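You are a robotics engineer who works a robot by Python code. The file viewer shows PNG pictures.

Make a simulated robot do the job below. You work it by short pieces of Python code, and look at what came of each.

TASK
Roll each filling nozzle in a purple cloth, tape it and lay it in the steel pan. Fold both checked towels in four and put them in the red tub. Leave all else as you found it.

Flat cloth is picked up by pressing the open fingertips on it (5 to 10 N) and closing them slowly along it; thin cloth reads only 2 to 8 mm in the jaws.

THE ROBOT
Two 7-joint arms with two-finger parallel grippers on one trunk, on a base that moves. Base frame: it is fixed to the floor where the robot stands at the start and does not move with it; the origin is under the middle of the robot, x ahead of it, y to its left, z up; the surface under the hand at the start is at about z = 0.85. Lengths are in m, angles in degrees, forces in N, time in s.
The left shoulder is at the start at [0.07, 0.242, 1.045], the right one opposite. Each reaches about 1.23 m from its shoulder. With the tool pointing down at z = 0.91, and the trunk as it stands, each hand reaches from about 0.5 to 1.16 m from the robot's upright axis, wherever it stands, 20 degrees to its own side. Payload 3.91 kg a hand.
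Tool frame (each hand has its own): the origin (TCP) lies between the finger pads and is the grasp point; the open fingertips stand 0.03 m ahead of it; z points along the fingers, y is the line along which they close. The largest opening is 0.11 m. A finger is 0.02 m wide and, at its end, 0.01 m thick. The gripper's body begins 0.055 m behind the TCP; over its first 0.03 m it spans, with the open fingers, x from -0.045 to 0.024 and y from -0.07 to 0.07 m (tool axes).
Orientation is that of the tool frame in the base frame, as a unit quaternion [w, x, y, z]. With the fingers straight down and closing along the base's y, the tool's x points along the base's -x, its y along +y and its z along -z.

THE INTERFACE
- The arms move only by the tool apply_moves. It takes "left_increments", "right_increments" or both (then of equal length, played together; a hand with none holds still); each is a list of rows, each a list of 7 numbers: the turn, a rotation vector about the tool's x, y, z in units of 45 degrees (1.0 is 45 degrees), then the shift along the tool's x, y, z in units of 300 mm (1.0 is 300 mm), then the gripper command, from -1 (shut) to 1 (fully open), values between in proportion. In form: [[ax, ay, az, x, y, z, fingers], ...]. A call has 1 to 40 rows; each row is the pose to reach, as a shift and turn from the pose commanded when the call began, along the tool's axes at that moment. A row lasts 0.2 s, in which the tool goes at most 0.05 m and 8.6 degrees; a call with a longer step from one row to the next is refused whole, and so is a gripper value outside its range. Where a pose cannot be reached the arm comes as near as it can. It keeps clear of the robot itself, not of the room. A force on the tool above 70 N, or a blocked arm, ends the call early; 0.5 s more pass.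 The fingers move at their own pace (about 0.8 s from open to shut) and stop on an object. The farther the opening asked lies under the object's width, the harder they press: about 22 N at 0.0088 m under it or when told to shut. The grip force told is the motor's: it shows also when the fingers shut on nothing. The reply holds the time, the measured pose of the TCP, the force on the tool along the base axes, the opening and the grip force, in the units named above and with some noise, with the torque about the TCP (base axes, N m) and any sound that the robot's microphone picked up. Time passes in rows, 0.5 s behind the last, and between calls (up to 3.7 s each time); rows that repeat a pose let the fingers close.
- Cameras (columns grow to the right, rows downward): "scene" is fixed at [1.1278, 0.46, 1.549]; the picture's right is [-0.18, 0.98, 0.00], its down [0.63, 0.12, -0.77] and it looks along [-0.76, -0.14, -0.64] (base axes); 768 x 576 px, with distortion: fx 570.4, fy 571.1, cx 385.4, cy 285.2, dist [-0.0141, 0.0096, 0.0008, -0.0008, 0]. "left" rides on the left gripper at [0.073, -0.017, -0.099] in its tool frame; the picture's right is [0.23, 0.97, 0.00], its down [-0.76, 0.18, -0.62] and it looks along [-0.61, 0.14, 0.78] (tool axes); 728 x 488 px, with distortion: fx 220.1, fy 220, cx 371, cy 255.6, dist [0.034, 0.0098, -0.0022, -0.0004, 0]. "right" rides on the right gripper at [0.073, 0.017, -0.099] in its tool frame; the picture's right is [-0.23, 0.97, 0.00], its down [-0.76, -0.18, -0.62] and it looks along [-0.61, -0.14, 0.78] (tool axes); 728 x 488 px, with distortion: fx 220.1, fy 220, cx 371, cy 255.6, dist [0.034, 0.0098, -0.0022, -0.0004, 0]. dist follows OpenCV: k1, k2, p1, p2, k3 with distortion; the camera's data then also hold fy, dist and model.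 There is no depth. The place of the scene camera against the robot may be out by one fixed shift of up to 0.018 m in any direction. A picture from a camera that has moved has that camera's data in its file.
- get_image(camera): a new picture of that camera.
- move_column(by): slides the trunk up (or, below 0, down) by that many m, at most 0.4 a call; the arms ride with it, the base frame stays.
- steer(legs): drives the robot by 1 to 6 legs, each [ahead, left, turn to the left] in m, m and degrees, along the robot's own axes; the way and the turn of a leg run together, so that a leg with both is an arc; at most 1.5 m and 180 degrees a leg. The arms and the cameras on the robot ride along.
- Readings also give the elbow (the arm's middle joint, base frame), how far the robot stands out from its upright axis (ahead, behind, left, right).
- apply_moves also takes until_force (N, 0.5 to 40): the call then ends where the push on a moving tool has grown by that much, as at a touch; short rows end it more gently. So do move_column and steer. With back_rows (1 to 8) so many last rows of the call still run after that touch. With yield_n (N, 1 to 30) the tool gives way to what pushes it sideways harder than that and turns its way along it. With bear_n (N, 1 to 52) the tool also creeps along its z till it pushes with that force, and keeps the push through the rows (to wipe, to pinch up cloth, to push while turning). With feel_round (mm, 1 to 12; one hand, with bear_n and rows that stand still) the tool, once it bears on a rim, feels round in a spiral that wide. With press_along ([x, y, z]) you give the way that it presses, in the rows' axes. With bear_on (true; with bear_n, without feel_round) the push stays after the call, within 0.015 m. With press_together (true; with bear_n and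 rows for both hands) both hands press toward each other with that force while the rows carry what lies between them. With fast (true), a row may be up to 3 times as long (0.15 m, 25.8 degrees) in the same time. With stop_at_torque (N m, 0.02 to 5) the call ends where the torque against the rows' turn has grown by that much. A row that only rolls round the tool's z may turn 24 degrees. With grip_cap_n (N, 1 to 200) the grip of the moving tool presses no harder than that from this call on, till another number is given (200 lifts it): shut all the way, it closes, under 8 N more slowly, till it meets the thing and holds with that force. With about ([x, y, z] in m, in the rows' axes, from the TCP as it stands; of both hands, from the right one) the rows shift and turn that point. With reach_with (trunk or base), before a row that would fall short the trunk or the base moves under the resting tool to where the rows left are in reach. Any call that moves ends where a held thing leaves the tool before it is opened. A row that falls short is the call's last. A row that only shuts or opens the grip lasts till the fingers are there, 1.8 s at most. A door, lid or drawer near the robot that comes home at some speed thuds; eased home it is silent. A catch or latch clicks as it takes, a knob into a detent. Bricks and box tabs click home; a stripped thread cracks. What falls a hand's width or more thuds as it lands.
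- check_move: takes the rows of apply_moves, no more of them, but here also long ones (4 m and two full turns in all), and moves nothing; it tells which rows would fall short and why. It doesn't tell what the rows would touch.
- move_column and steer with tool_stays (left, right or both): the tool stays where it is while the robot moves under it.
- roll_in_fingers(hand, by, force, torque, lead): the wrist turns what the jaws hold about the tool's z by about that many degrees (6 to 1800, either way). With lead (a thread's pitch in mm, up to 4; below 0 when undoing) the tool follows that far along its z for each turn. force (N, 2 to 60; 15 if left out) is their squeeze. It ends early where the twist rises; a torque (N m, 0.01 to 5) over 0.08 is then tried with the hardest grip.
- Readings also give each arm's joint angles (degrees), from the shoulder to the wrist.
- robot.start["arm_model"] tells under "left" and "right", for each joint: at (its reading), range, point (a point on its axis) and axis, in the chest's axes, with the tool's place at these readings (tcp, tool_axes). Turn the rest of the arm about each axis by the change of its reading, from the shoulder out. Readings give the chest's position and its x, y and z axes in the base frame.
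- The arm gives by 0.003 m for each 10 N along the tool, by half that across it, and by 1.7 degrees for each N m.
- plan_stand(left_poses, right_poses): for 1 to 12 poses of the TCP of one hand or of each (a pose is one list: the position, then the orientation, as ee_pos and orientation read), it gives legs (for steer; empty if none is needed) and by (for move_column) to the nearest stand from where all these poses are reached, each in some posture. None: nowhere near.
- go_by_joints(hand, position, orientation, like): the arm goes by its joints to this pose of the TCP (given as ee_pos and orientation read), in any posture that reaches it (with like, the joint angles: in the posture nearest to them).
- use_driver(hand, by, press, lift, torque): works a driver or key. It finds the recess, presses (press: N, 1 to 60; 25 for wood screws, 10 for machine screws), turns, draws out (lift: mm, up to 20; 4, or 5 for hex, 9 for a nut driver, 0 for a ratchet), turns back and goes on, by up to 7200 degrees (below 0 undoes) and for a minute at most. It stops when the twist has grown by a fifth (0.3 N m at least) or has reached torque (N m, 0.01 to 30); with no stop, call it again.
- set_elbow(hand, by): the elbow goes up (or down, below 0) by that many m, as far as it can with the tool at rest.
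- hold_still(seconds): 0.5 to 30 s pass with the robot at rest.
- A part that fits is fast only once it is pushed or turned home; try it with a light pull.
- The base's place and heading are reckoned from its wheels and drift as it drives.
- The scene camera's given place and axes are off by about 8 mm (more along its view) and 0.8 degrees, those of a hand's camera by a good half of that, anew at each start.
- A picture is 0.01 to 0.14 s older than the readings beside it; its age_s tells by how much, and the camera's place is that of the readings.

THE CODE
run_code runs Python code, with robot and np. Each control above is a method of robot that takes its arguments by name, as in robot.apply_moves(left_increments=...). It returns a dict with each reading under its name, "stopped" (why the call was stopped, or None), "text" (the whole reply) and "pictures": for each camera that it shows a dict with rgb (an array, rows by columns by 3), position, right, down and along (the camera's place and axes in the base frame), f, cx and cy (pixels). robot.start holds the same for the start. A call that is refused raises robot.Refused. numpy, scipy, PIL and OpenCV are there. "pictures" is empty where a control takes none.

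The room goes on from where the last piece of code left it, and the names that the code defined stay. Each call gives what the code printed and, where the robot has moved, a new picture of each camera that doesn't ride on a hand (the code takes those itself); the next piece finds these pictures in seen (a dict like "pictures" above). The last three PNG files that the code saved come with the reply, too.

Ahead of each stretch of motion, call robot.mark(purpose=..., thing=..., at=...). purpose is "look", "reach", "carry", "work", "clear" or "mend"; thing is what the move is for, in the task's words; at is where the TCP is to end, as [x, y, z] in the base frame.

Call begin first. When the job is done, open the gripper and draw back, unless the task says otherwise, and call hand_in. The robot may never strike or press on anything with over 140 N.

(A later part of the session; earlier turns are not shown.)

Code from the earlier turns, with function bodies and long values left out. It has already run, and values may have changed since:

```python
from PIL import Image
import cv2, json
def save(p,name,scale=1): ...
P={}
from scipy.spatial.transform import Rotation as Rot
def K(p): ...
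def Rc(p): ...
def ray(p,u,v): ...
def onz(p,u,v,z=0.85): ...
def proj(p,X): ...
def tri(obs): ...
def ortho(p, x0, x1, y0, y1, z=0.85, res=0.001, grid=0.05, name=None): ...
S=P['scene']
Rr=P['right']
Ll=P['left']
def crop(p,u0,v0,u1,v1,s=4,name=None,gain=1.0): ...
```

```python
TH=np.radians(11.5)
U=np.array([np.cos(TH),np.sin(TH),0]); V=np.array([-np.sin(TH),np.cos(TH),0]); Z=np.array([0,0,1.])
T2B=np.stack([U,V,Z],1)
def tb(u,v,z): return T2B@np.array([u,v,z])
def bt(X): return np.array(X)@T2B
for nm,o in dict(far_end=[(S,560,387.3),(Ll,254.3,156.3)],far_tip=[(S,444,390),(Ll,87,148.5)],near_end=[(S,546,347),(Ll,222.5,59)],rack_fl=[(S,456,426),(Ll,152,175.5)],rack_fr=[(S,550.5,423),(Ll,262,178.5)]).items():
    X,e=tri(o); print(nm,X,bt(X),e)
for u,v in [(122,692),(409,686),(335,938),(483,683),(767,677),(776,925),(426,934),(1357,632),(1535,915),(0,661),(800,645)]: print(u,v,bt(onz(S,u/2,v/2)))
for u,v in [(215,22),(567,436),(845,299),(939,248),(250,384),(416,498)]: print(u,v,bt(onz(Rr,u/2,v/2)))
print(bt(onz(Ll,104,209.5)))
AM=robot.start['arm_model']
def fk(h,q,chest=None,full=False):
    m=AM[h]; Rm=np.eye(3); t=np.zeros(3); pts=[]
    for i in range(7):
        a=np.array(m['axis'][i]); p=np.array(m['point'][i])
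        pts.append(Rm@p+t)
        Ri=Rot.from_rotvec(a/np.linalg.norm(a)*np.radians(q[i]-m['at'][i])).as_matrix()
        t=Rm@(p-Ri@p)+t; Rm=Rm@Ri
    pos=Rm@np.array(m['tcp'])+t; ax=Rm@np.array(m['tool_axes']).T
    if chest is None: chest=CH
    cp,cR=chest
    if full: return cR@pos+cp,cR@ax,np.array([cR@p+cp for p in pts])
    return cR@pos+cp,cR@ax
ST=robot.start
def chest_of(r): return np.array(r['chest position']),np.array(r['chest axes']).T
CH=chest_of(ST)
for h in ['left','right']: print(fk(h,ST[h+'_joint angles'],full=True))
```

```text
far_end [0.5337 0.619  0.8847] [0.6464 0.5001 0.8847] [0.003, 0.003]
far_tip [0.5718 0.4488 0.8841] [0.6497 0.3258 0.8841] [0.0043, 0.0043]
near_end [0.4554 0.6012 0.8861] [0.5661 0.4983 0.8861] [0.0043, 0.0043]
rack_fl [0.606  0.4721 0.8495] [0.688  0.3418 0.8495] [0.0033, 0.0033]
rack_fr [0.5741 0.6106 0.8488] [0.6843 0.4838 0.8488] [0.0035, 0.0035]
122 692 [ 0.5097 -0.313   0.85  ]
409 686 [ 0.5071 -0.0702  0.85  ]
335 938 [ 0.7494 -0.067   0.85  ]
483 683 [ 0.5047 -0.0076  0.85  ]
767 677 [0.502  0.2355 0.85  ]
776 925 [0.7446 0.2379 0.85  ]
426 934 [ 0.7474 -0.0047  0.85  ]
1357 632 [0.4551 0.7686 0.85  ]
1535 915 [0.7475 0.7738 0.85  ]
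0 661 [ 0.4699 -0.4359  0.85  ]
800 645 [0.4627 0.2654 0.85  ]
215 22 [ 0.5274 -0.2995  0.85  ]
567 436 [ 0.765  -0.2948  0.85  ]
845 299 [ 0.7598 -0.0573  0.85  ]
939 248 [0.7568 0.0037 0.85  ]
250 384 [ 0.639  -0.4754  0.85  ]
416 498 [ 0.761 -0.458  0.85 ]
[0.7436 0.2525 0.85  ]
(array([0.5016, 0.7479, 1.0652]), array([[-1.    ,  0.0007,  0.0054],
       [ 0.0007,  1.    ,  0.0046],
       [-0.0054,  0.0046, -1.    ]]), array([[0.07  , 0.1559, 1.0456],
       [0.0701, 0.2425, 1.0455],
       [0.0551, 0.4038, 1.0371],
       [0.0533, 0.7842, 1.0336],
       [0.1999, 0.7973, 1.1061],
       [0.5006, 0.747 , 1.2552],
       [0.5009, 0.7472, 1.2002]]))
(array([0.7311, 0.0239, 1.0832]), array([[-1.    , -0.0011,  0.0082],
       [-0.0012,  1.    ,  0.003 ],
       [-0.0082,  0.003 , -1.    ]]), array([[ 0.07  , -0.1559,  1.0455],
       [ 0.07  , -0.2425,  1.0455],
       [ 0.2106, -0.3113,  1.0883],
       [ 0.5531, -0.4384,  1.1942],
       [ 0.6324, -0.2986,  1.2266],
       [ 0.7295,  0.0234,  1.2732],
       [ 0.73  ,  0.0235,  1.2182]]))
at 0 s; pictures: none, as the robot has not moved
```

```python
TH=np.radians(12.2)
U=np.array([np.cos(TH),np.sin(TH),0]); V=np.array([-np.sin(TH),np.cos(TH),0]); T2B=np.stack([U,V,Z],1)
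def q2R(q): return Rot.from_quat([q[1],q[2],q[3],q[0]]).as_matrix()
def R2q(R):
    q=Rot.from_matrix(R).as_quat(); return [q[3],q[0],q[1],q[2]]
def rot(ax,deg): return Rot.from_rotvec(np.array(ax,float)/np.linalg.norm(ax)*np.radians(deg)).as_matrix()
def ori(camaz,tilt=0,tiltaz=0):
    # fingers down, camera side (tool x) at azimuth camaz in the table frame (0=+U, 90=+V); then the fingers lean by tilt toward azimuth tiltaz
    a=np.radians(camaz); x=np.cos(a)*U+np.sin(a)*V; z=-Z; R=np.stack([x,np.cross(z,x),z],1)
    if tilt:
        b=np.radians(tiltaz); d=np.cos(b)*U+np.sin(b)*V
        R=rot(np.cross(-Z,d),tilt)@R
    return R
def pose7(p,R): return [float(x) for x in list(p)+R2q(R)]
from scipy.optimize import least_squares
def ik(h,p,R,q0,dz=0,w=0.0005):
    rg=np.array(AM[h]['range']); ch=(CH[0]+[0,0,dz],CH[1]); q0=np.clip(np.array(q0,float),rg[:,0]+.1,rg[:,1]-.1)
    mid=rg.mean(1); hw=(rg[:,1]-rg[:,0])/2
    def f(q):
        pp,RR=fk(h,q,ch)
        return np.r_[(pp-p)*10,Rot.from_matrix(RR@R.T).as_rotvec()*2,w*(q-q0)*0.1,0.02*((q-mid)/hw)**5]
    s=least_squares(f,q0,bounds=(rg[:,0],rg[:,1]))
    pp,RR,pts=fk(h,s.x,ch,True)
    return s.x,np.linalg.norm(pp-p),pts[3]
def chain(h,poses,q0,dz=0,verbose=True):
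    q=np.array(q0,float); ch=(CH[0]+[0,0,dz],CH[1]); p0,R0=fk(h,q,ch)
    for p,R in poses:
        rv=Rot.from_matrix(R@R0.T).as_rotvec()
        for s in np.linspace(0,1,5)[1:]:
            q,e,el=ik(h,p0+(p-p0)*s,Rot.from_rotvec(rv*s).as_matrix()@R0,q,dz)
        p0,R0=p,R
        if verbose: print(h,np.round(bt(p),2),np.round(q),'err %.3f'%e,'elbow',np.round(bt(el),2))
    return q
Lp=[(tb(.655,.42,.89),ori(90)),(tb(.58,.11,.87),ori(90)),(tb(.52,.19,.88),ori(90)),(tb(.58,.11,.95),ori(0,30,0)),(tb(.58,.11,.90),ori(0,65,0)),(tb(.74,.11,.89),ori(0,65,0)),(tb(.57,.42,.89),ori(90)),(tb(.58,-.19,.87),ori(90)),(tb(.52,-.11,.88),ori(90))]
Rp=[(tb(.52,.03,.88),ori(-90)),(tb(.58,.11,.95),ori(0,30,0)),(tb(.58,.11,.90),ori(0,65,0)),(tb(.74,.11,.89),ori(0,65,0)),(tb(.52,-.27,.88),ori(-90)),(tb(.58,-.19,.90),ori(0,65,0))]
for dz in [0,0.2]:
    print(dz); chain('left',Lp,ST['left_joint angles'],dz); chain('right',Rp,ST['right_joint angles'],dz)
print(robot.plan_stand(left_poses=[pose7(*x) for x in Lp],right_poses=[pose7(*x) for x in Rp]))
```

```text
0
left [0.65 0.42 0.89] [ -3. 108.  -5. 122. 102. -74. -48.] err 0.000 elbow [0.27 0.72 1.21]
left [0.58 0.11 0.87] [-45. 131.  40. 134. 102. -62.  -8.] err 0.000 elbow [0.48 0.54 1.29]
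left [0.52 0.19 0.88] [-32. 121.  28. 143. 100. -65. -11.] err 0.000 elbow [0.39 0.63 1.28]
left [0.58 0.11 0.95] [-39. 128.  45. 144.  76. -69. -79.] err 0.003 elbow [0.44 0.57 1.31]
left [0.58 0.11 0.9 ] [-58. 139.  46. 144.  36. -94. -54.] err 0.060 elbow [0.56 0.47 1.25]
left [0.74 0.11 0.89] [-52. 135.  35. 135.  21. -75. -57.] err 0.000 elbow [0.52 0.51 1.26]
left [0.57 0.42 0.89] [ 16. 113. -25. 132. 102. -70. -46.] err 0.000 elbow [0.2  0.72 1.24]
left [ 0.58 -0.19  0.87] [-66. 147.  67. 124. 101. -58.   7.] err 0.060 elbow [0.6  0.39 1.22]
left [ 0.52 -0.11  0.88] [-66. 147.  69. 130. 101. -68.  14.] err 0.016 elbow [0.6  0.39 1.23]
right [0.52 0.03 0.88] [  89.   15.  -86.  122.  -90.   94. -172.] err 0.005 elbow [ 0.52 -0.47  1.04]
right [0.58 0.11 0.95] [ 167.  -23. -140.  121. -164.   -5. -164.] err 0.013 elbow [ 0.2  -0.05  1.51]
right [0.58 0.11 0.9 ] [ 154.  -23. -136.  131. -154.   50. -172.] err 0.023 elbow [ 0.3  -0.07  1.47]
right [0.74 0.11 0.89] [ 144.  -23. -147.  114. -164.   41. -172.] err 0.022 elbow [ 0.37 -0.09  1.42]
right [ 0.52 -0.27  0.88] [ 141.   27. -147.  139.  -98.   43. -172.] err 0.029 elbow [ 0.3  -0.54  1.41]
right [ 0.58 -0.19  0.9 ] [ 155.  -23. -147.  144. -141.   63. -172.] err 0.086 elbow [ 0.29 -0.08  1.48]
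0.2
left [0.65 0.42 0.89] [-34. 107.   5. 119.  88. -56. -42.] err 0.000 elbow [0.35 0.7  1.36]
left [0.58 0.11 0.87] [-63. 140.  31. 130.  80. -46.   5.] err 0.000 elbow [0.57 0.47 1.41]
left [0.52 0.19 0.88] [-55. 132.  20. 139.  72. -46.   6.] err 0.000 elbow [0.52 0.54 1.43]
left [0.58 0.11 0.95] [-58. 137.  32. 143.  44. -64. -57.] err 0.000 elbow [0.55 0.49 1.44]
left [0.58 0.11 0.9 ] [-66. 147.  20. 144.   5. -87. -32.] err 0.027 elbow [0.6  0.41 1.4 ]
left [0.74 0.11 0.89] [-66. 147.  22. 127.   7. -74. -36.] err 0.013 elbow [0.6  0.41 1.4 ]
left [0.57 0.42 0.89] [-13. 106. -19. 129.  82. -55. -37.] err 0.000 elbow [0.29 0.72 1.37]
left [ 0.58 -0.19  0.87] [-66. 147.  47. 126.  87. -34.  10.] err 0.134 elbow [0.61 0.4  1.41]
left [ 0.52 -0.11  0.88] [-66. 147.  45. 132.  83. -40.  16.] err 0.082 elbow [0.61 0.4  1.41]
right [0.52 0.03 0.88] [ 108.    2. -127.  118.  -90.   50. -172.] err 0.001 elbow [ 0.53 -0.36  1.39]
right [0.58 0.11 0.95] [ 138.  -23. -144.  122. -162.   20. -172.] err 0.020 elbow [ 0.41 -0.1   1.59]
right [0.58 0.11 0.9 ] [ 121.  -23. -145.  124. -163.   71. -172.] err 0.032 elbow [ 0.49 -0.12  1.47]
right [0.74 0.11 0.89] [ 119.  -23. -147.  108. -161.   59. -172.] err 0.030 elbow [ 0.5  -0.12  1.45]
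right [ 0.52 -0.27  0.88] [ 117.   28. -147.  131. -112.   44. -172.] err 0.015 elbow [ 0.41 -0.57  1.44]
right [ 0.58 -0.19  0.9 ] [ 115.   -6. -147.  135. -148.   94. -172.] err 0.076 elbow [ 0.52 -0.29  1.44]
{'stopped': None, 'text': 'legs: []\nby: 0.2', 'legs': [], 'by': 0.2, 'pictures': {}}
at 0 s; pictures: scene
```

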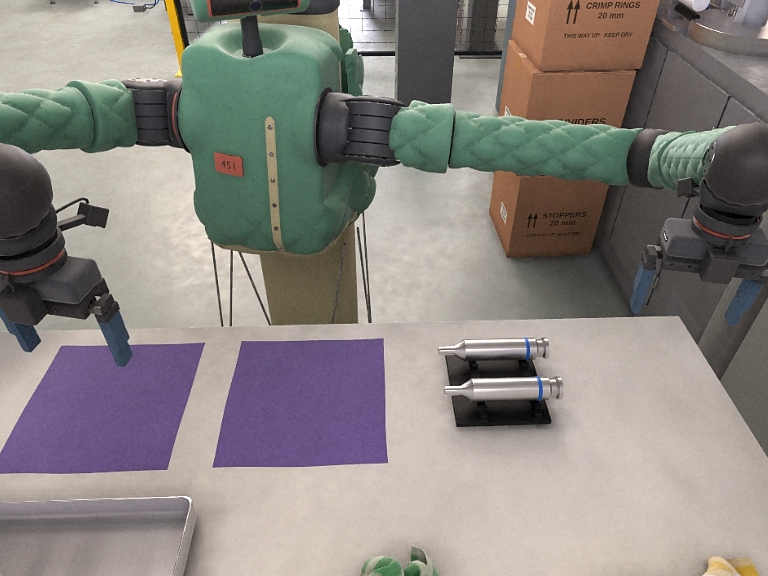

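```python
for nm,u,v in [('box floor',1017,514),('box floor',1182,507),('box floor back',978,425),('cab floor',1190,510),('cab floor',1265,628),('cab floor',1410,700),('fence',720,110),('fence',1000,112)]:
    X=onz(S,u/2,v/2,0); print(nm,X,bt(X))
for z in (0.9,1.0,1.1):
    print(z,[np.round(bt(onz(S,u/2,v/2,z)),2) for u,v in [(1315,45),(1535,205)]])
for dz in [0,0.15]:
  for back in [0.13]:
    CHs=CH
    CH=(tb(-back,0,1.0448),T2B.copy())
    print(dz,back)
    chain('left',Lp,[110,50,-90,100,93,-100,0],dz)
    chain('right',[(tb(.55,-.1,1.05),ori(90)),(tb(.55,-.1,1.05),ori(0))]+[(tb(.52,.03,.88),ori(-90)),(tb(.55,-.53,1.0),ori(-90,45,0)),(tb(.75,.11,.92),ori(-90,45,0)),(tb(.92,-.17,.89),ori(-90))]+Rp[4:],ST['right_joint angles'],dz)
    CH=CHs
```

```text
box floor [-0.9942  0.6337  0.    ] [-0.8379  0.8295  0.    ]
box floor [-1.0899  1.0035  0.    ] [-0.8532  1.2111  0.    ]
box floor back [-1.3511  0.531   0.    ] [-1.2084  0.8045  0.    ]
cab floor [-1.0814  1.0204  0.    ] [-0.8414  1.2259  0.    ]
cab floor [-0.7015  1.1306  0.    ] [-0.4467  1.2533  0.    ]
cab floor [-0.5441  1.3701  0.    ] [-0.2423  1.4541  0.    ]
fence [-3.5726 -0.6187  0.    ] [-3.6226  0.1502  0.    ]
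fence [-3.7619  0.5182  0.    ] [-3.5674  1.3015  0.    ]
0.9 [array([-1.19,  1.38,  0.9 ]), array([-0.37,  1.37,  0.9 ])]
1.0 [array([-0.82,  1.2 ,  1.  ]), array([-0.13,  1.2 ,  1.  ])]
1.1 [array([-0.45,  1.02,  1.1 ]), array([0.11, 1.02, 1.1 ])]
0 0.13
left [0.65 0.42 0.89] [ 101.   60. -103.   97.   96.  -87.  -54.] err 0.000 elbow [0.23 0.69 1.1 ]
left [0.58 0.11 0.87] [ 100.   40. -102.  110.   96.  -82.  -22.] err 0.000 elbow [0.36 0.56 1.12]
left [0.52 0.19 0.88] [ 102.   51. -102.  119.   96.  -84.  -23.] err 0.000 elbow [0.29 0.63 1.12]
left [0.58 0.11 0.95] [ 105.   44. -100.  122.   70.  -79.  -99.] err 0.000 elbow [0.33 0.59 1.15]
left [0.58 0.11 0.9 ] [ 86.  46. -95. 131.  18. -84. -88.] err 0.000 elbow [0.33 0.6  1.02]
left [0.74 0.11 0.89] [ 80.  41. -86. 111.  19. -72. -99.] err 0.000 elbow [0.36 0.56 0.98]
left [0.57 0.42 0.89] [ 102.   67. -102.  109.   95.  -88.  -49.] err 0.000 elbow [0.17 0.72 1.09]
left [ 0.58 -0.19  0.87] [ 100.   10. -101.   92.  100.  -81.   -9.] err 0.000 elbow [0.46 0.29 1.14]
left [ 0.52 -0.11  0.88] [ 102.   19. -101.  106.   99.  -80.   -4.] err 0.000 elbow [0.44 0.38 1.15]
right [ 0.55 -0.1   1.05] [ 120.   37. -106.  109.  -67.   86.  -23.] err 0.000 elbow [ 0.33 -0.55  1.26]
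right [ 0.55 -0.1   1.05] [ 120.   37. -106.  109.  -67.   86.   67.] err 0.000 elbow [ 0.33 -0.55  1.26]
right [0.52 0.03 0.88] [ 126.   16. -130.  111.  -62.   55.  164.] err 0.000 elbow [ 0.37 -0.37  1.34]
right [ 0.55 -0.53  1.  ] [  79.   87.  -68.  122. -112.   64.  130.] err 0.000 elbow [-0.01 -0.79  1.04]
right [0.75 0.11 0.92] [  77.   15.  -72.   93. -145.   90.  159.] err 0.000 elbow [ 0.45 -0.35  0.94]
right [ 0.92 -0.17  0.89] [  96.   16. -102.   44.  -78.   87.  117.] err 0.000 elbow [ 0.46 -0.36  1.1 ]
right [ 0.52 -0.27  0.88] [ 105.   58. -105.  120.  -84.   84.  151.] err 0.000 elbow [ 0.24 -0.68  1.12]
right [ 0.58 -0.19  0.9 ] [  96.   54. -106.  133. -161.   76.   95.] err 0.000 elbow [ 0.28 -0.66  1.07]
0.15 0.13
left [0.65 0.42 0.89] [ 84.  59. -96.  96.  87. -80. -53.] err 0.000 elbow [0.24 0.68 1.17]
left [0.58 0.11 0.87] [ 85.  40. -99. 108.  83. -79. -21.] err 0.000 elbow [0.37 0.55 1.16]
left [0.52 0.19 0.88] [ 85.  50. -99. 118.  81. -80. -22.] err 0.000 elbow [0.3  0.63 1.16]
left [0.58 0.11 0.95] [ 88.  44. -98. 122.  54. -78. -97.] err 0.000 elbow [0.35 0.59 1.18]
left [0.58 0.11 0.9 ] [ 59.  45. -84. 126.  -1. -81. -94.] err 0.000 elbow [0.29 0.6  1.  ]
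left [0.74 0.11 0.89] [ 63.  39. -81. 106.   4. -67. -99.] err 0.000 elbow [0.33 0.55 1.  ]
left [0.57 0.42 0.89] [ 82.  67. -94. 108.  84. -81. -48.] err 0.000 elbow [0.18 0.72 1.16]
left [ 0.58 -0.19  0.87] [  86.    9. -100.   90.   86.  -79.   -9.] err 0.000 elbow [0.47 0.29 1.16]
left [ 0.52 -0.11  0.88] [  88.   19. -101.  105.   85.  -79.   -3.] err 0.000 elbow [0.46 0.38 1.17]
right [ 0.55 -0.1   1.05] [ 105.   39. -104.  113.  -80.   82.  -18.] err 0.000 elbow [ 0.36 -0.56  1.3 ]
right [ 0.55 -0.1   1.05] [ 105.   39. -104.  113.  -81.   82.   72.] err 0.000 elbow [ 0.36 -0.56  1.3 ]
right [0.52 0.03 0.88] [  71.   27.  -83.  110. -106.   94.  171.] err 0.000 elbow [ 0.41 -0.46  1.04]
right [ 0.55 -0.53  1.  ] [   5.   70.   -0.  123. -128.   67.  124.] err 0.000 elbow [-0.01 -0.76  1.01]
right [0.75 0.11 0.92] [  67.   15.  -76.   91. -154.   83.  161.] err 0.000 elbow [ 0.43 -0.35  1.  ]
right [ 0.92 -0.17  0.89] [ 85.  16. -96.  42. -88.  82. 116.] err 0.000 elbow [ 0.46 -0.36  1.15]
right [ 0.52 -0.27  0.88] [  79.   58.  -92.  118. -100.   83.  151.] err 0.000 elbow [ 0.25 -0.68  1.14]
right [ 0.58 -0.19  0.9 ] [ 115.   31. -147.  127. -164.   71.  131.] err 0.007 elbow [ 0.38 -0.51  1.37]
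at 0 s; pictures: none, as the robot has not moved
```

```python
LOG=[]; PICS=[]
CMD={h:(np.array(ST[h+'_ee_pos']),q2R(ST[h+'_orientation'])) for h in ['left','right']}
GR={'left':0.11,'right':0.11}
def meas(h,r=None):
    r=r or LAST
    return np.array(r[h+'_ee_pos']),q2R(r[h+'_orientation'])
def note(r,hands=('left','right'),quiet=False):
    global LAST,CH
    LAST=r; LOG.append({k:v for k,v in r.items() if k!='pictures'})
    if 'chest position' in r: CH=chest_of(r)
    if quiet: return r
    print('t',r.get('t'),'stopped:',r['stopped'])
    for h in hands:
        if h+'_ee_pos' in r:
            print(' ',h,'uvz',bt(r[h+'_ee_pos']),'F(uvz)',np.round(bt(r[h+'_wrist_force']),1),'w',r[h+'_grip_width'],'gf',r[h+'_grasp_force'],'q',np.round(r[h+'_joint angles']))
    return r
def pic(c):
    p=robot.get_image(camera=c)['pictures'][c]; p['t']=LAST.get('t'); p['cam']=c; PICS.append(p); return p
def mark(purpose,thing,p): robot.mark(purpose=purpose,thing=thing,at=[float(x) for x in p])
LAST=ST
pre=tb(0.652,0.415,1.0)
mark('reach','filling nozzle',pre)
r=note(robot.steer(legs=[[-0.13,0,12.2]])); print(r['text'])
P1={c:pic(c) for c in ['scene','left','right']}
try:
    r=note(robot.go_by_joints(hand='left',position=pre.tolist(),orientation=R2q(ori(90)),like=[101,60,-103,97,96,-87,-54])); print(r['text'])
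except robot.Refused as e: print('refused',e)
P2={c:pic(c) for c in ['scene','left']}
save(P1['right'],'a.png',2); save(P2['left'],'b.png',2)
```

```text
t 1.9 stopped: None
  left uvz [0.3827 0.7654 1.0574] F(uvz) [ 0.  -0.3  0.1] w 0.11 gf 0.1 q [ -60.   84.   87.  104.   94. -116.    9.]
  right uvz [0.6143 0.0409 1.0761] F(uvz) [ 0.  -0.3  0.2] w 0.11 gf 0.1 q [ 107.   25.  -87.   97.  -74.   98. -107.]
t: 1.9
left_ee_pos: [0.2123, 0.829, 1.0574]
left_orientation: [-0.001, -0.107, 0.994, 0.0]
left_wrist_force: [0.1, -0.3, 0.1]
left_ft_torque: [0.04, 0.0, 0.0]
left_grip_width: 0.11
left_grasp_force: 0.1
left_joint angles: [-60.5, 84.0, 86.7, 104.5, 93.6, -115.8, 9.4]
left_elbow: [-0.24, 0.763, 1.034]
right_ee_pos: [0.5918, 0.1698, 1.0761]
right_orientation: [-0.001, -0.107, 0.994, -0.001]
right_wrist_force: [0.1, -0.3, 0.2]
right_ft_torque: [0.05, 0.0, 0.0]
right_grip_width: 0.11
right_grasp_force: 0.1
right_joint angles: [106.8, 25.1, -87.2, 96.6, -73.9, 97.7, -107.0]
right_elbow: [0.508, -0.325, 1.193]
trunk travel left (down, up): [-0.49, 0.45]
robot x, y, heading: [-0.1225, -0.0148, 12.3]
stands out: [0.8, 0.27, 0.86, 0.51]
chest position: [-0.1189, -0.0087, 1.0448]
chest axes: [[0.977, 0.2131, -0.0076], [-0.2131, 0.977, -0.0042], [0.0065, 0.0057, 1.0]]
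t 13.9 stopped: None
  left uvz [0.6524 0.4146 1.0005] F(uvz) [ 0.2 -0.   0. ] w 0.11 gf 0.0 q [106.  60. -94.  99.  99. -97. -50.]
  right uvz [0.6139 0.041  1.0767] F(uvz) [-0.  -0.1  0. ] w 0.11 gf 0.1 q [ 107.   25.  -87.   97.  -74.   98. -106.]
t: 13.9
left_ee_pos: [0.5501, 0.5431, 1.0005]
left_orientation: [0.002, 0.628, 0.778, -0.002]
left_wrist_force: [0.2, 0.0, 0.0]
left_ft_torque: [0.01, 0.01, 0.0]
left_grip_width: 0.11
left_grasp_force: 0.0
left_joint angles: [105.7, 59.5, -94.3, 99.3, 99.1, -97.3, -50.0]
left_elbow: [0.085, 0.737, 1.126]
right_ee_pos: [0.5914, 0.1698, 1.0767]
right_orientation: [-0.001, -0.107, 0.994, -0.001]
right_wrist_force: [0.0, -0.1, 0.0]
right_ft_torque: [0.02, 0.01, 0.0]
right_grip_width: 0.11
right_grasp_force: 0.1
right_joint angles: [106.8, 25.0, -86.9, 97.0, -73.9, 97.9, -106.5]
right_elbow: [0.508, -0.325, 1.194]
trunk travel left (down, up): [-0.49, 0.45]
robot x, y, heading: [-0.1221, -0.0148, 12.3]
stands out: [0.85, 0.27, 0.78, 0.51]
chest position: [-0.1158, -0.0096, 1.0451]
chest axes: [[0.977, 0.2128, -0.01], [-0.2128, 0.9771, -0.0027], [0.0092, 0.0048, 0.9999]]
at 14 s; pictures: scene, a.png, b.png
```

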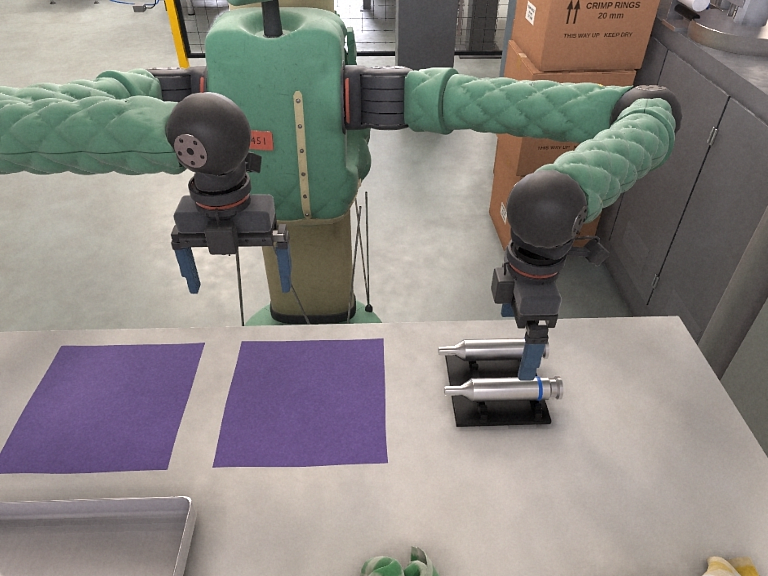

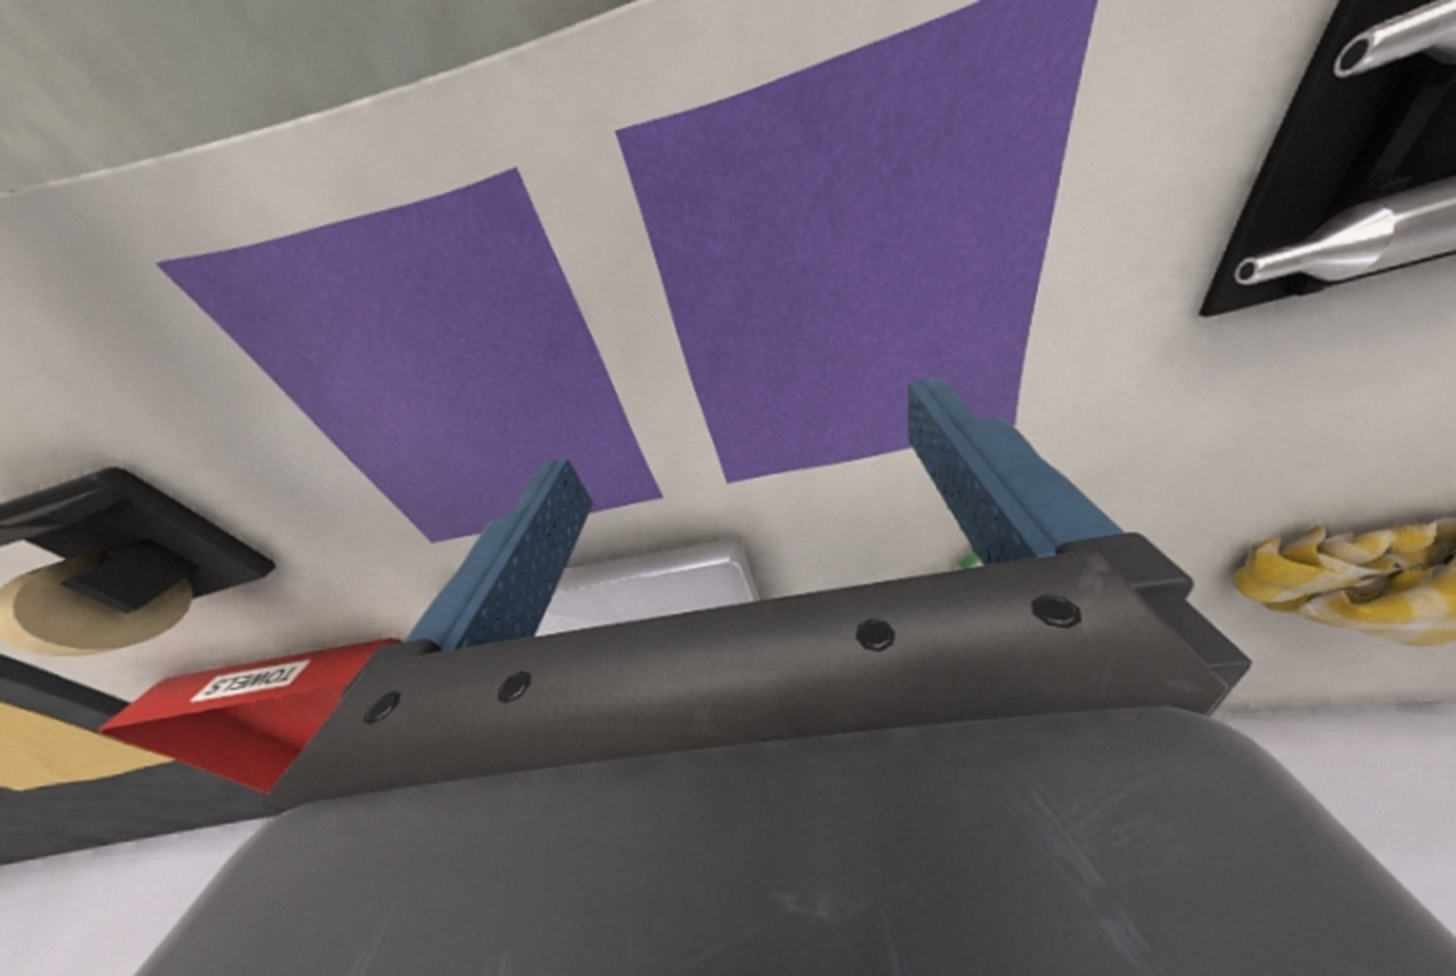

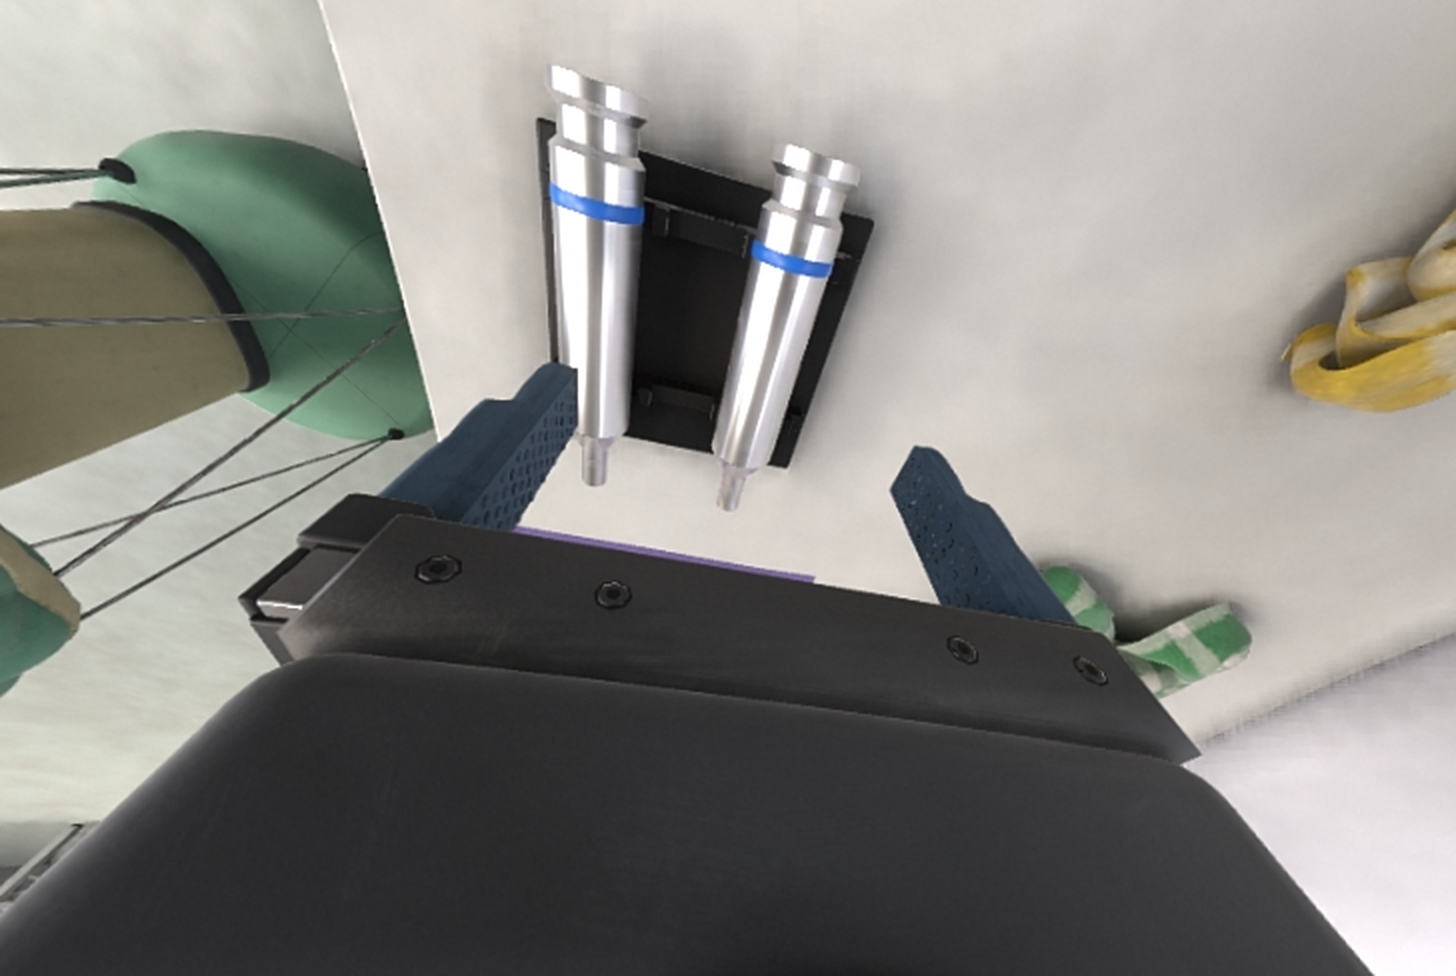

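```python
def orthoT(p,u0,u1,v0,v1,z=0.85,res=0.001,grid=0.05,name=None,gain=1.0):
    q=dict(p); q['position']=bt(p['position'])
    for k in ['right','down','along']: q[k]=bt(p[k])
    if gain!=1: q['rgb']=np.clip(p['rgb']*float(gain),0,255).astype(np.uint8)
    return ortho(q,u0,u1,v0,v1,z,res,grid,name)
orthoT(P2['left'],0.5,0.75,0.25,0.55,z=0.885,res=0.0003,grid=0.02,name='a.png')
orthoT(P1['right'],0.4,1.2,-0.75,0.85,name='b.png',grid=0.1,res=0.0012)
R1=P1['right'];L2=P2['left']
for u,v in [(157,263),(517,167),(663,497),(431,542),(615,131),(727,483),(1200,316),(735,540)]: print(u,v,bt(onz(R1,u/2,v/2)))
for u,v in [(815,577),(789,467),(874,220),(537,118)]: print(u,v,bt(onz(L2,u/2,v/2)))
for u,v in [(122,692),(409,686),(335,938),(483,683),(767,677),(776,925),(426,934),(912,852),(1101,846)]: print('S',u,v,bt(onz(S,u/2,v/2)))
for o in [[(S,444,390),(R1,623,135),(L2,364,252)],[(S,438.3,350),(R1,676,28),(L2,297,238)],[(S,456,426),(R1,600,158),(L2,394.5,233.5)]]:
    X,e=tri(o); print(bt(X),e)
    X,e=tri(o[1:]); print(bt(X),e)
```

```text
157 263 [ 0.524 -0.306  0.85 ]
517 167 [ 0.5213 -0.0686  0.85  ]
663 497 [ 0.7599 -0.0673  0.85  ]
431 542 [ 0.7621 -0.3058  0.85  ]
615 131 [ 0.5189 -0.0082  0.85  ]
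727 483 [ 0.7579 -0.0064  0.85  ]
1200 316 [0.6996 0.3348 0.85  ]
735 540 [ 0.8262 -0.0156  0.85  ]
815 577 [0.7535 0.2398 0.85  ]
789 467 [0.7013 0.3381 0.85  ]
874 220 [0.6998 0.4776 0.85  ]
537 118 [0.5502 0.4768 0.85  ]
S 122 692 [ 0.5059 -0.3192  0.85  ]
S 409 686 [ 0.5062 -0.0764  0.85  ]
S 335 938 [ 0.7485 -0.0761  0.85  ]
S 483 683 [ 0.5046 -0.0138  0.85  ]
S 767 677 [0.5048 0.2293 0.85  ]
S 776 925 [0.7475 0.2288 0.85  ]
S 426 934 [ 0.7473 -0.0138  0.85  ]
S 912 852 [0.6894 0.3313 0.85  ]
S 1101 846 [0.6885 0.4725 0.85  ]
[0.6598 0.3183 0.8864] [0.0077, 0.0024, 0.0071]
[0.6638 0.3216 0.8806] [0.0, 0.0]
[0.5791 0.3185 0.8847] [0.0091, 0.0039, 0.0075]
[0.5824 0.3223 0.8785] [0.0011, 0.0011]
[0.6976 0.334  0.8529] [0.0061, 0.0015, 0.0062]
[0.7013 0.3369 0.8476] [0.0006, 0.0006]
at 14 s; pictures: a.png, b.png
```

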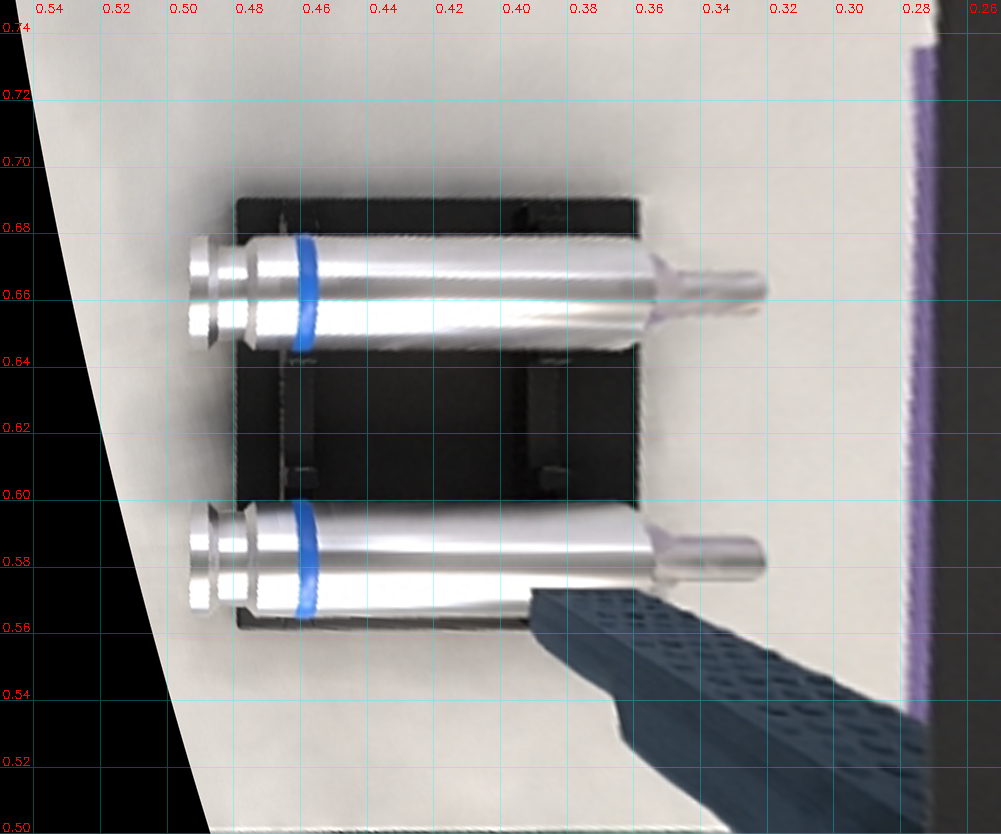

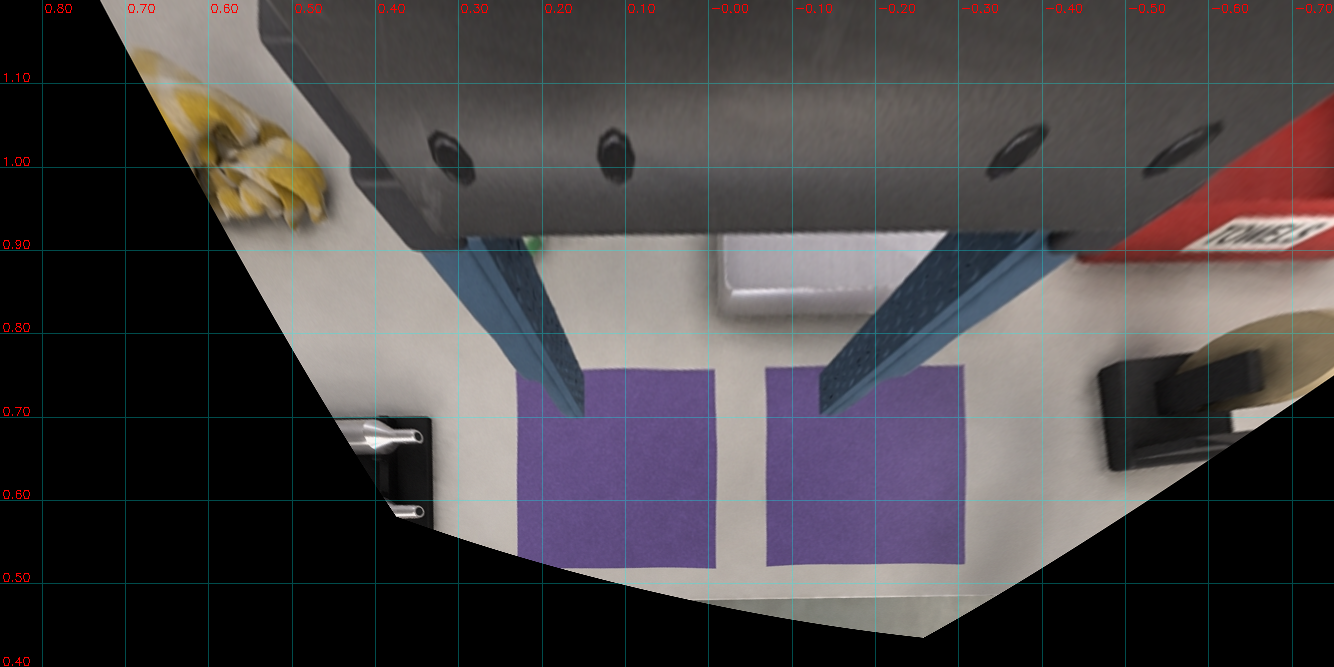

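```python
from scipy.interpolate import PchipInterpolator
HANDS=['left','right']
def cmd_est(h):
    p,R=meas(h); F=np.array(LAST[h+'_wrist_force'])
    if np.linalg.norm(F)<2.5: return p,R
    Ft=R.T@F
    return p-R@(Ft*np.array([0.00015,0.00015,0.0003])),R
def plan(ways,v=0.04,w=7.5,ease=2,n=None):
    # ways: hand -> list of (uvz or None, R or None, width or None); same count for each hand
    N=len(next(iter(ways.values()))); W={}
    for h,l in ways.items():
        p,R=cmd_est(h); a=[(bt(p),R,GR[h])]
        for x in l:
            x=list(x)+[None]*(3-len(x))
            a.append(tuple(a[-1][i] if x[i] is None else (np.array(x[i],float) if i==0 else x[i]) for i in range(3)))
        W[h]=a
    vs=np.broadcast_to(v,(N,)); 
    cost=[max(max(np.linalg.norm(a[i+1][0]-a[i][0])/vs[i],np.degrees(Rot.from_matrix(a[i+1][1]@a[i][1].T).magnitude())/w,abs(a[i+1][2]-a[i][2])/0.025,0.05) for a in W.values()) for i in range(N)]
    kn=np.r_[0,np.cumsum(cost)]; s=np.linspace(0,kn[-1],600); seg=np.clip(np.searchsorted(kn,s,side='right')-1,0,N-1)
    def ev(h,s):
        a=W[h]; sg=np.clip(np.searchsorted(kn,s,side='right')-1,0,N-1); f=(s-kn[sg])/(kn[sg+1]-kn[sg])
        pos=PchipInterpolator(kn,np.array([x[0] for x in a]))(s)
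        rv=np.array([Rot.from_matrix(a[i+1][1]@a[i][1].T).as_rotvec() for i in range(N)])
        Rs=Rot.from_rotvec(rv[sg]*f[:,None])*Rot.from_matrix(np.array([x[1] for x in a])[sg])
        return pos,Rs,np.interp(s,kn,[x[2] for x in a])
    d=np.zeros(len(s)-1)
    for h in W:
        pos,Rs,g=ev(h,s)
        d=np.maximum.reduce([d,np.linalg.norm(np.diff(pos,axis=0),axis=1)/vs[seg[:-1]],np.degrees((Rs[1:]*Rs[:-1].inv()).magnitude())/w,np.abs(np.diff(g))/0.025,np.full(len(d),1e-6)])
    c=np.r_[0,np.cumsum(d)]; m=max(1,int(np.ceil(c[-1]+ease*0.9))) if n is None else n
    k=np.arange(m); sp=np.minimum(1,np.minimum(k+1,m-k)/(ease+1.)); tt=np.cumsum(sp)/sp.sum()*c[-1]
    ss=np.interp(tt,c,s); out={}
    for h in W:
        pos,Rs,g=ev(h,ss); out[h]=[(pos[i],Rs[i].as_matrix(),g[i]) for i in range(m)]
    return out
def rows_of(h,seq,base=None):
    p0,R0=base or cmd_est(h); rows=[]
    for p,R,g in seq:
        rv=Rot.from_matrix(R0.T@R).as_rotvec()
        rows.append([float(x) for x in np.r_[np.degrees(rv)/45,R0.T@(T2B@p-p0)/0.3,np.clip(g/0.055-1,-1,1)]])
    return rows
def hold(pl,n,**g):
    for h in pl: 
        p,R,w=pl[h][-1]; pl[h]=pl[h]+[(p,R,g.get(h,w))]*n
    return pl
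def check(pl):
    r=robot.check_move(**{h+'_increments':rows_of(h,s[-40:] if len(s)>40 else s) for h,s in pl.items()}); print(len(next(iter(pl.values()))),'rows;',r['text']); return r
def run(pl,quiet=False,**kw):
    m=len(next(iter(pl.values()))); i=0; base={h:None for h in pl}
    nch=int(np.ceil(m/40)); step=int(np.ceil(m/nch))
    while i<m:
        r=robot.apply_moves(**{h+'_increments':rows_of(h,s[i:i+step],base[h]) for h,s in pl.items()},**kw)
        note(r,tuple(pl),quiet or i+step<m)
        for h,s in pl.items():
            p,R,g=s[min(i+step,m)-1]; GR[h]=g; base[h]=(T2B@p,R)
        i+=step
        if r['stopped']: 
            if quiet or i<m: print('STOPPED',r['stopped'])
            break
    ex=[l for l in r['text'].split('\n') if not any(l.startswith(k) for k in ('t:','left_','right_','trunk travel','robot x','stands out','chest '))]
    if ex: print('  ',ex)
    return r
g1=[0.6625,0.42,0.901]
pl=plan({'left':[([0.6625,0.42,0.95],None,0.062),(g1,None,0.062)],'right':[([0.58,-0.03,1.07],ori(110),0.07),([0.56,-0.07,1.06],ori(60),0.05)]})
hold(pl,3,left=0.0)
check(pl)
mark('reach','filling nozzle',tb(*g1))
r=run(pl)
P3={c:pic(c) for c in ['left','right']}
save(P3['left'],'a.png',2); save(P3['right'],'b.png',2)
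```

```text
21 rows; every row is in reach
t 19.8 stopped: None
  left uvz [0.6621 0.4206 0.9007] F(uvz) [-0.2 -0.5 -0.1] w 0.0344 gf 21.9 q [100.  60. -97. 100.  94. -90. -51.]
  right uvz [ 0.5587 -0.0707  1.0609] F(uvz) [ 0.1 -0.1 -0.1] w 0.0501 gf 0.1 q [117.  38. -99. 110. -68.  90.  11.]
   ["left joints allow a turn about the tool's z of: [120.0, -220.0]", "right joints allow a turn about the tool's z of: [180.0, -180.0]"]
at 20 s; pictures: scene, a.png, b.png
```

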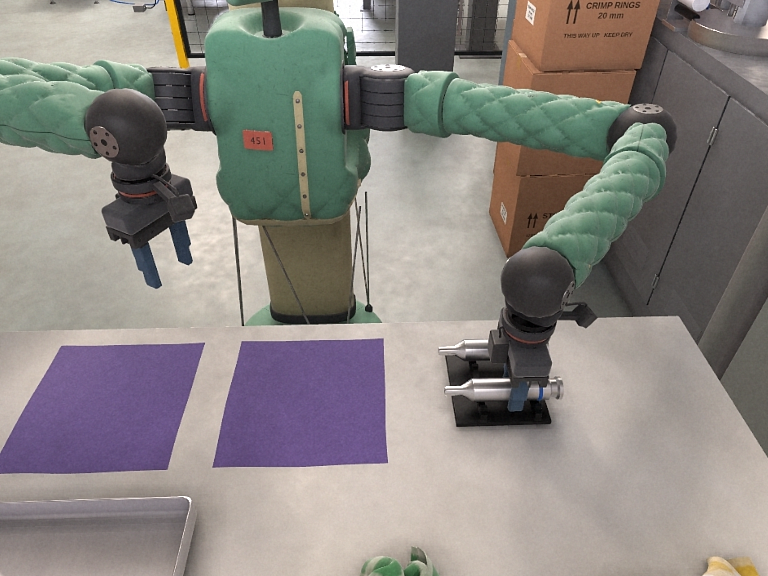

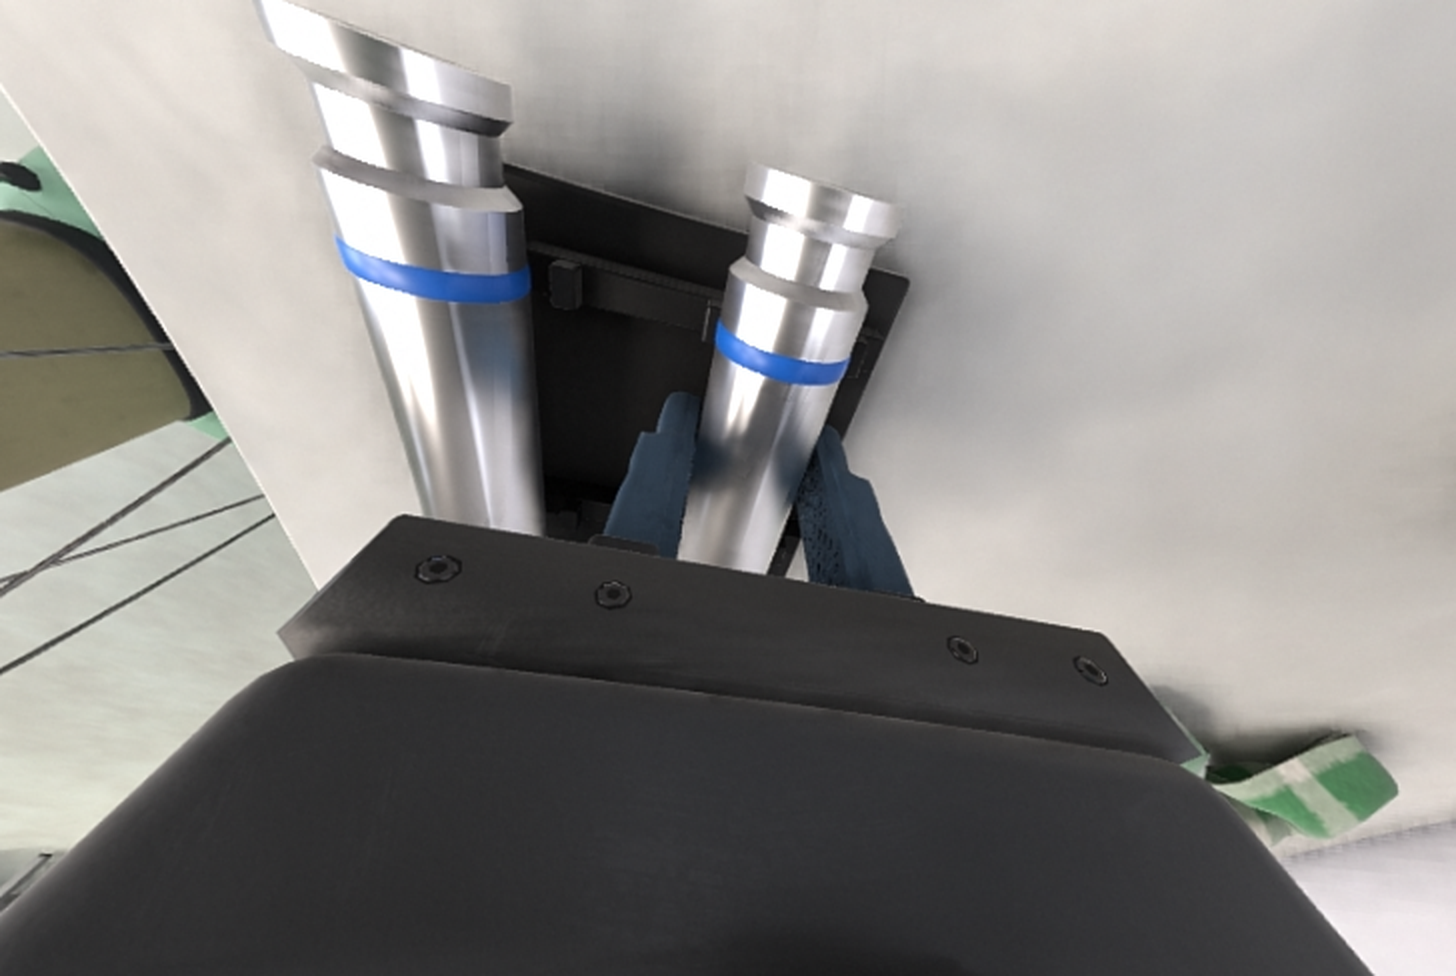

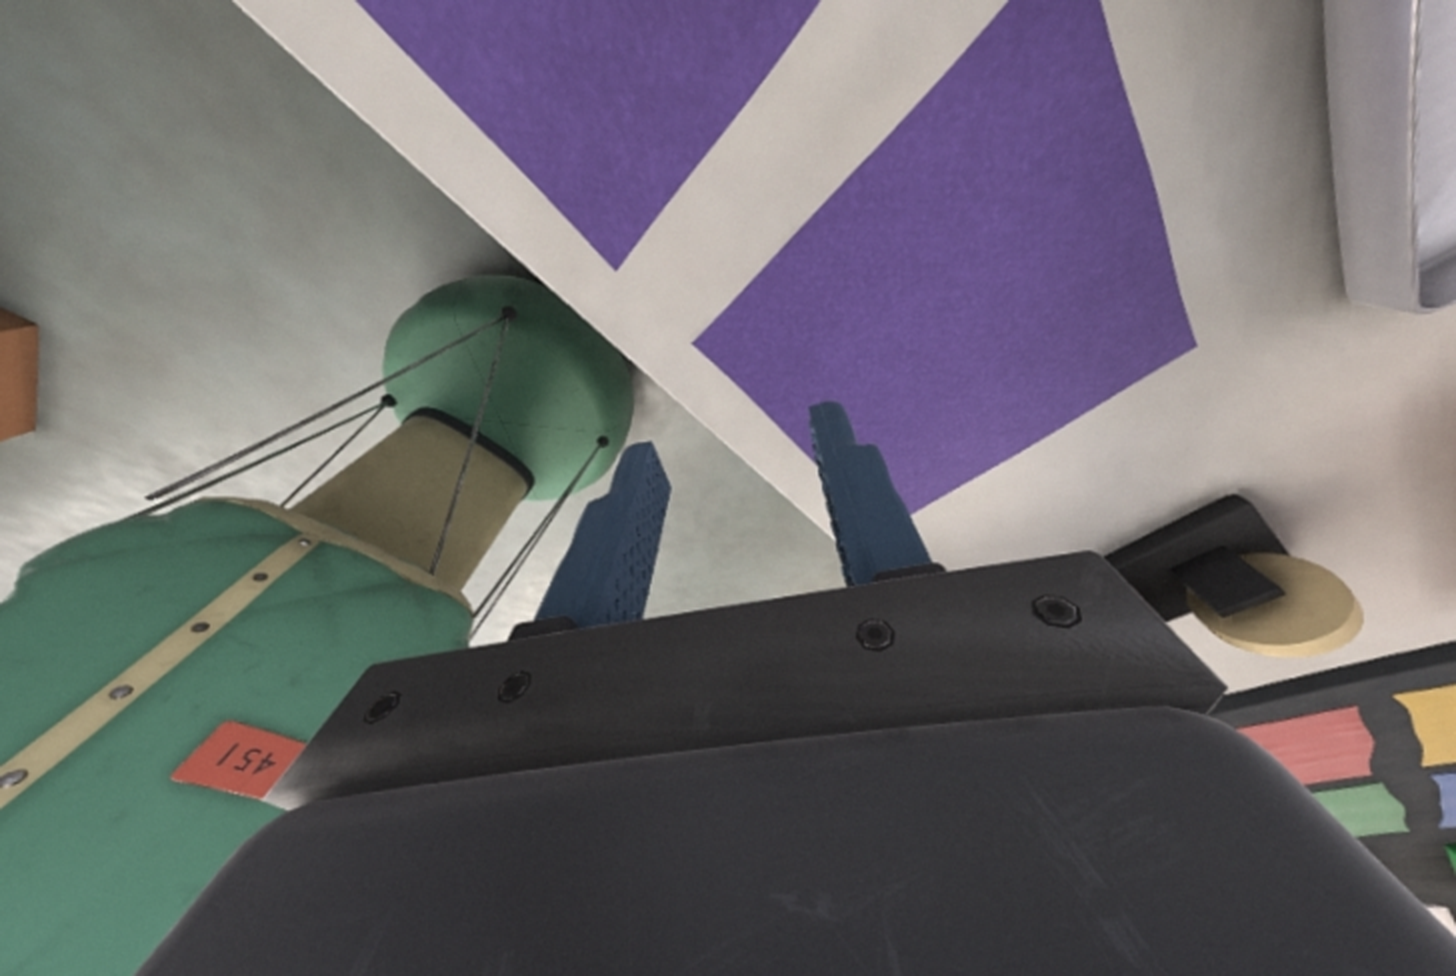

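```python
d1=[0.626,0.127,0.898]
pl=plan({'left':[([0.6625,0.415,0.95],None,0),([0.64,0.27,0.975],None,0),([0.626,0.135,0.94],None,0),(d1,None,0)],
         'right':[([0.555,-0.075,1.055],ori(35),0.045),([0.55,-0.08,1.05],ori(-15),0.04),([0.54,-0.08,1.03],ori(-65),0.035),([0.535,-0.075,1.01],ori(-90),0.032)]})
check(pl)
mark('carry','filling nozzle',tb(0.626,0.127,0.887))
r=run(pl)
pl=plan({'left':[([0.626,0.127,0.878],None,0)]},v=0.002,ease=0)
r=run(pl,until_force=1.5)
P4={c:pic(c) for c in ['left','right']}
save(P4['left'],'a.png',2); save(P4['right'],'b.png',2)
```

```text
22 rows; every row is in reach
t 25.3 stopped: None
  left uvz [0.6266 0.1272 0.8989] F(uvz) [-0.1  0.  -2.5] w 0.0344 gf 22.3 q [ 99.  39. -96. 106.  96. -88. -24.]
  right uvz [ 0.5349 -0.0755  1.0098] F(uvz) [ 0.1 -0.1  0. ] w 0.0322 gf 0.1 q [ 130.   35. -119.  115.  -62.   74.  158.]
   ["left joints allow a turn about the tool's z of: [140.0, -200.0]", "right joints allow a turn about the tool's z of: [30.0, -340.0]"]
t 27.9 stopped: stopped in row 11 (left hand): the force on the tool changed by as much as was asked; the commanded pose now lies on the row's line, as far along as the tool got
  left uvz [0.6257 0.1277 0.8812] F(uvz) [-0.5 -0.3 -0.9] w 0.0344 gf 21.6 q [ 98.  39. -97. 106.  95. -86. -24.]
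   ["left joints allow a turn about the tool's z of: [140.0, -200.0]", "stopped in row 11 (left hand): the force on the tool changed by as much as was asked; the commanded pose now lies on the row's line, as far along as the tool got"]
at 28 s; pictures: scene, a.png, b.png
```

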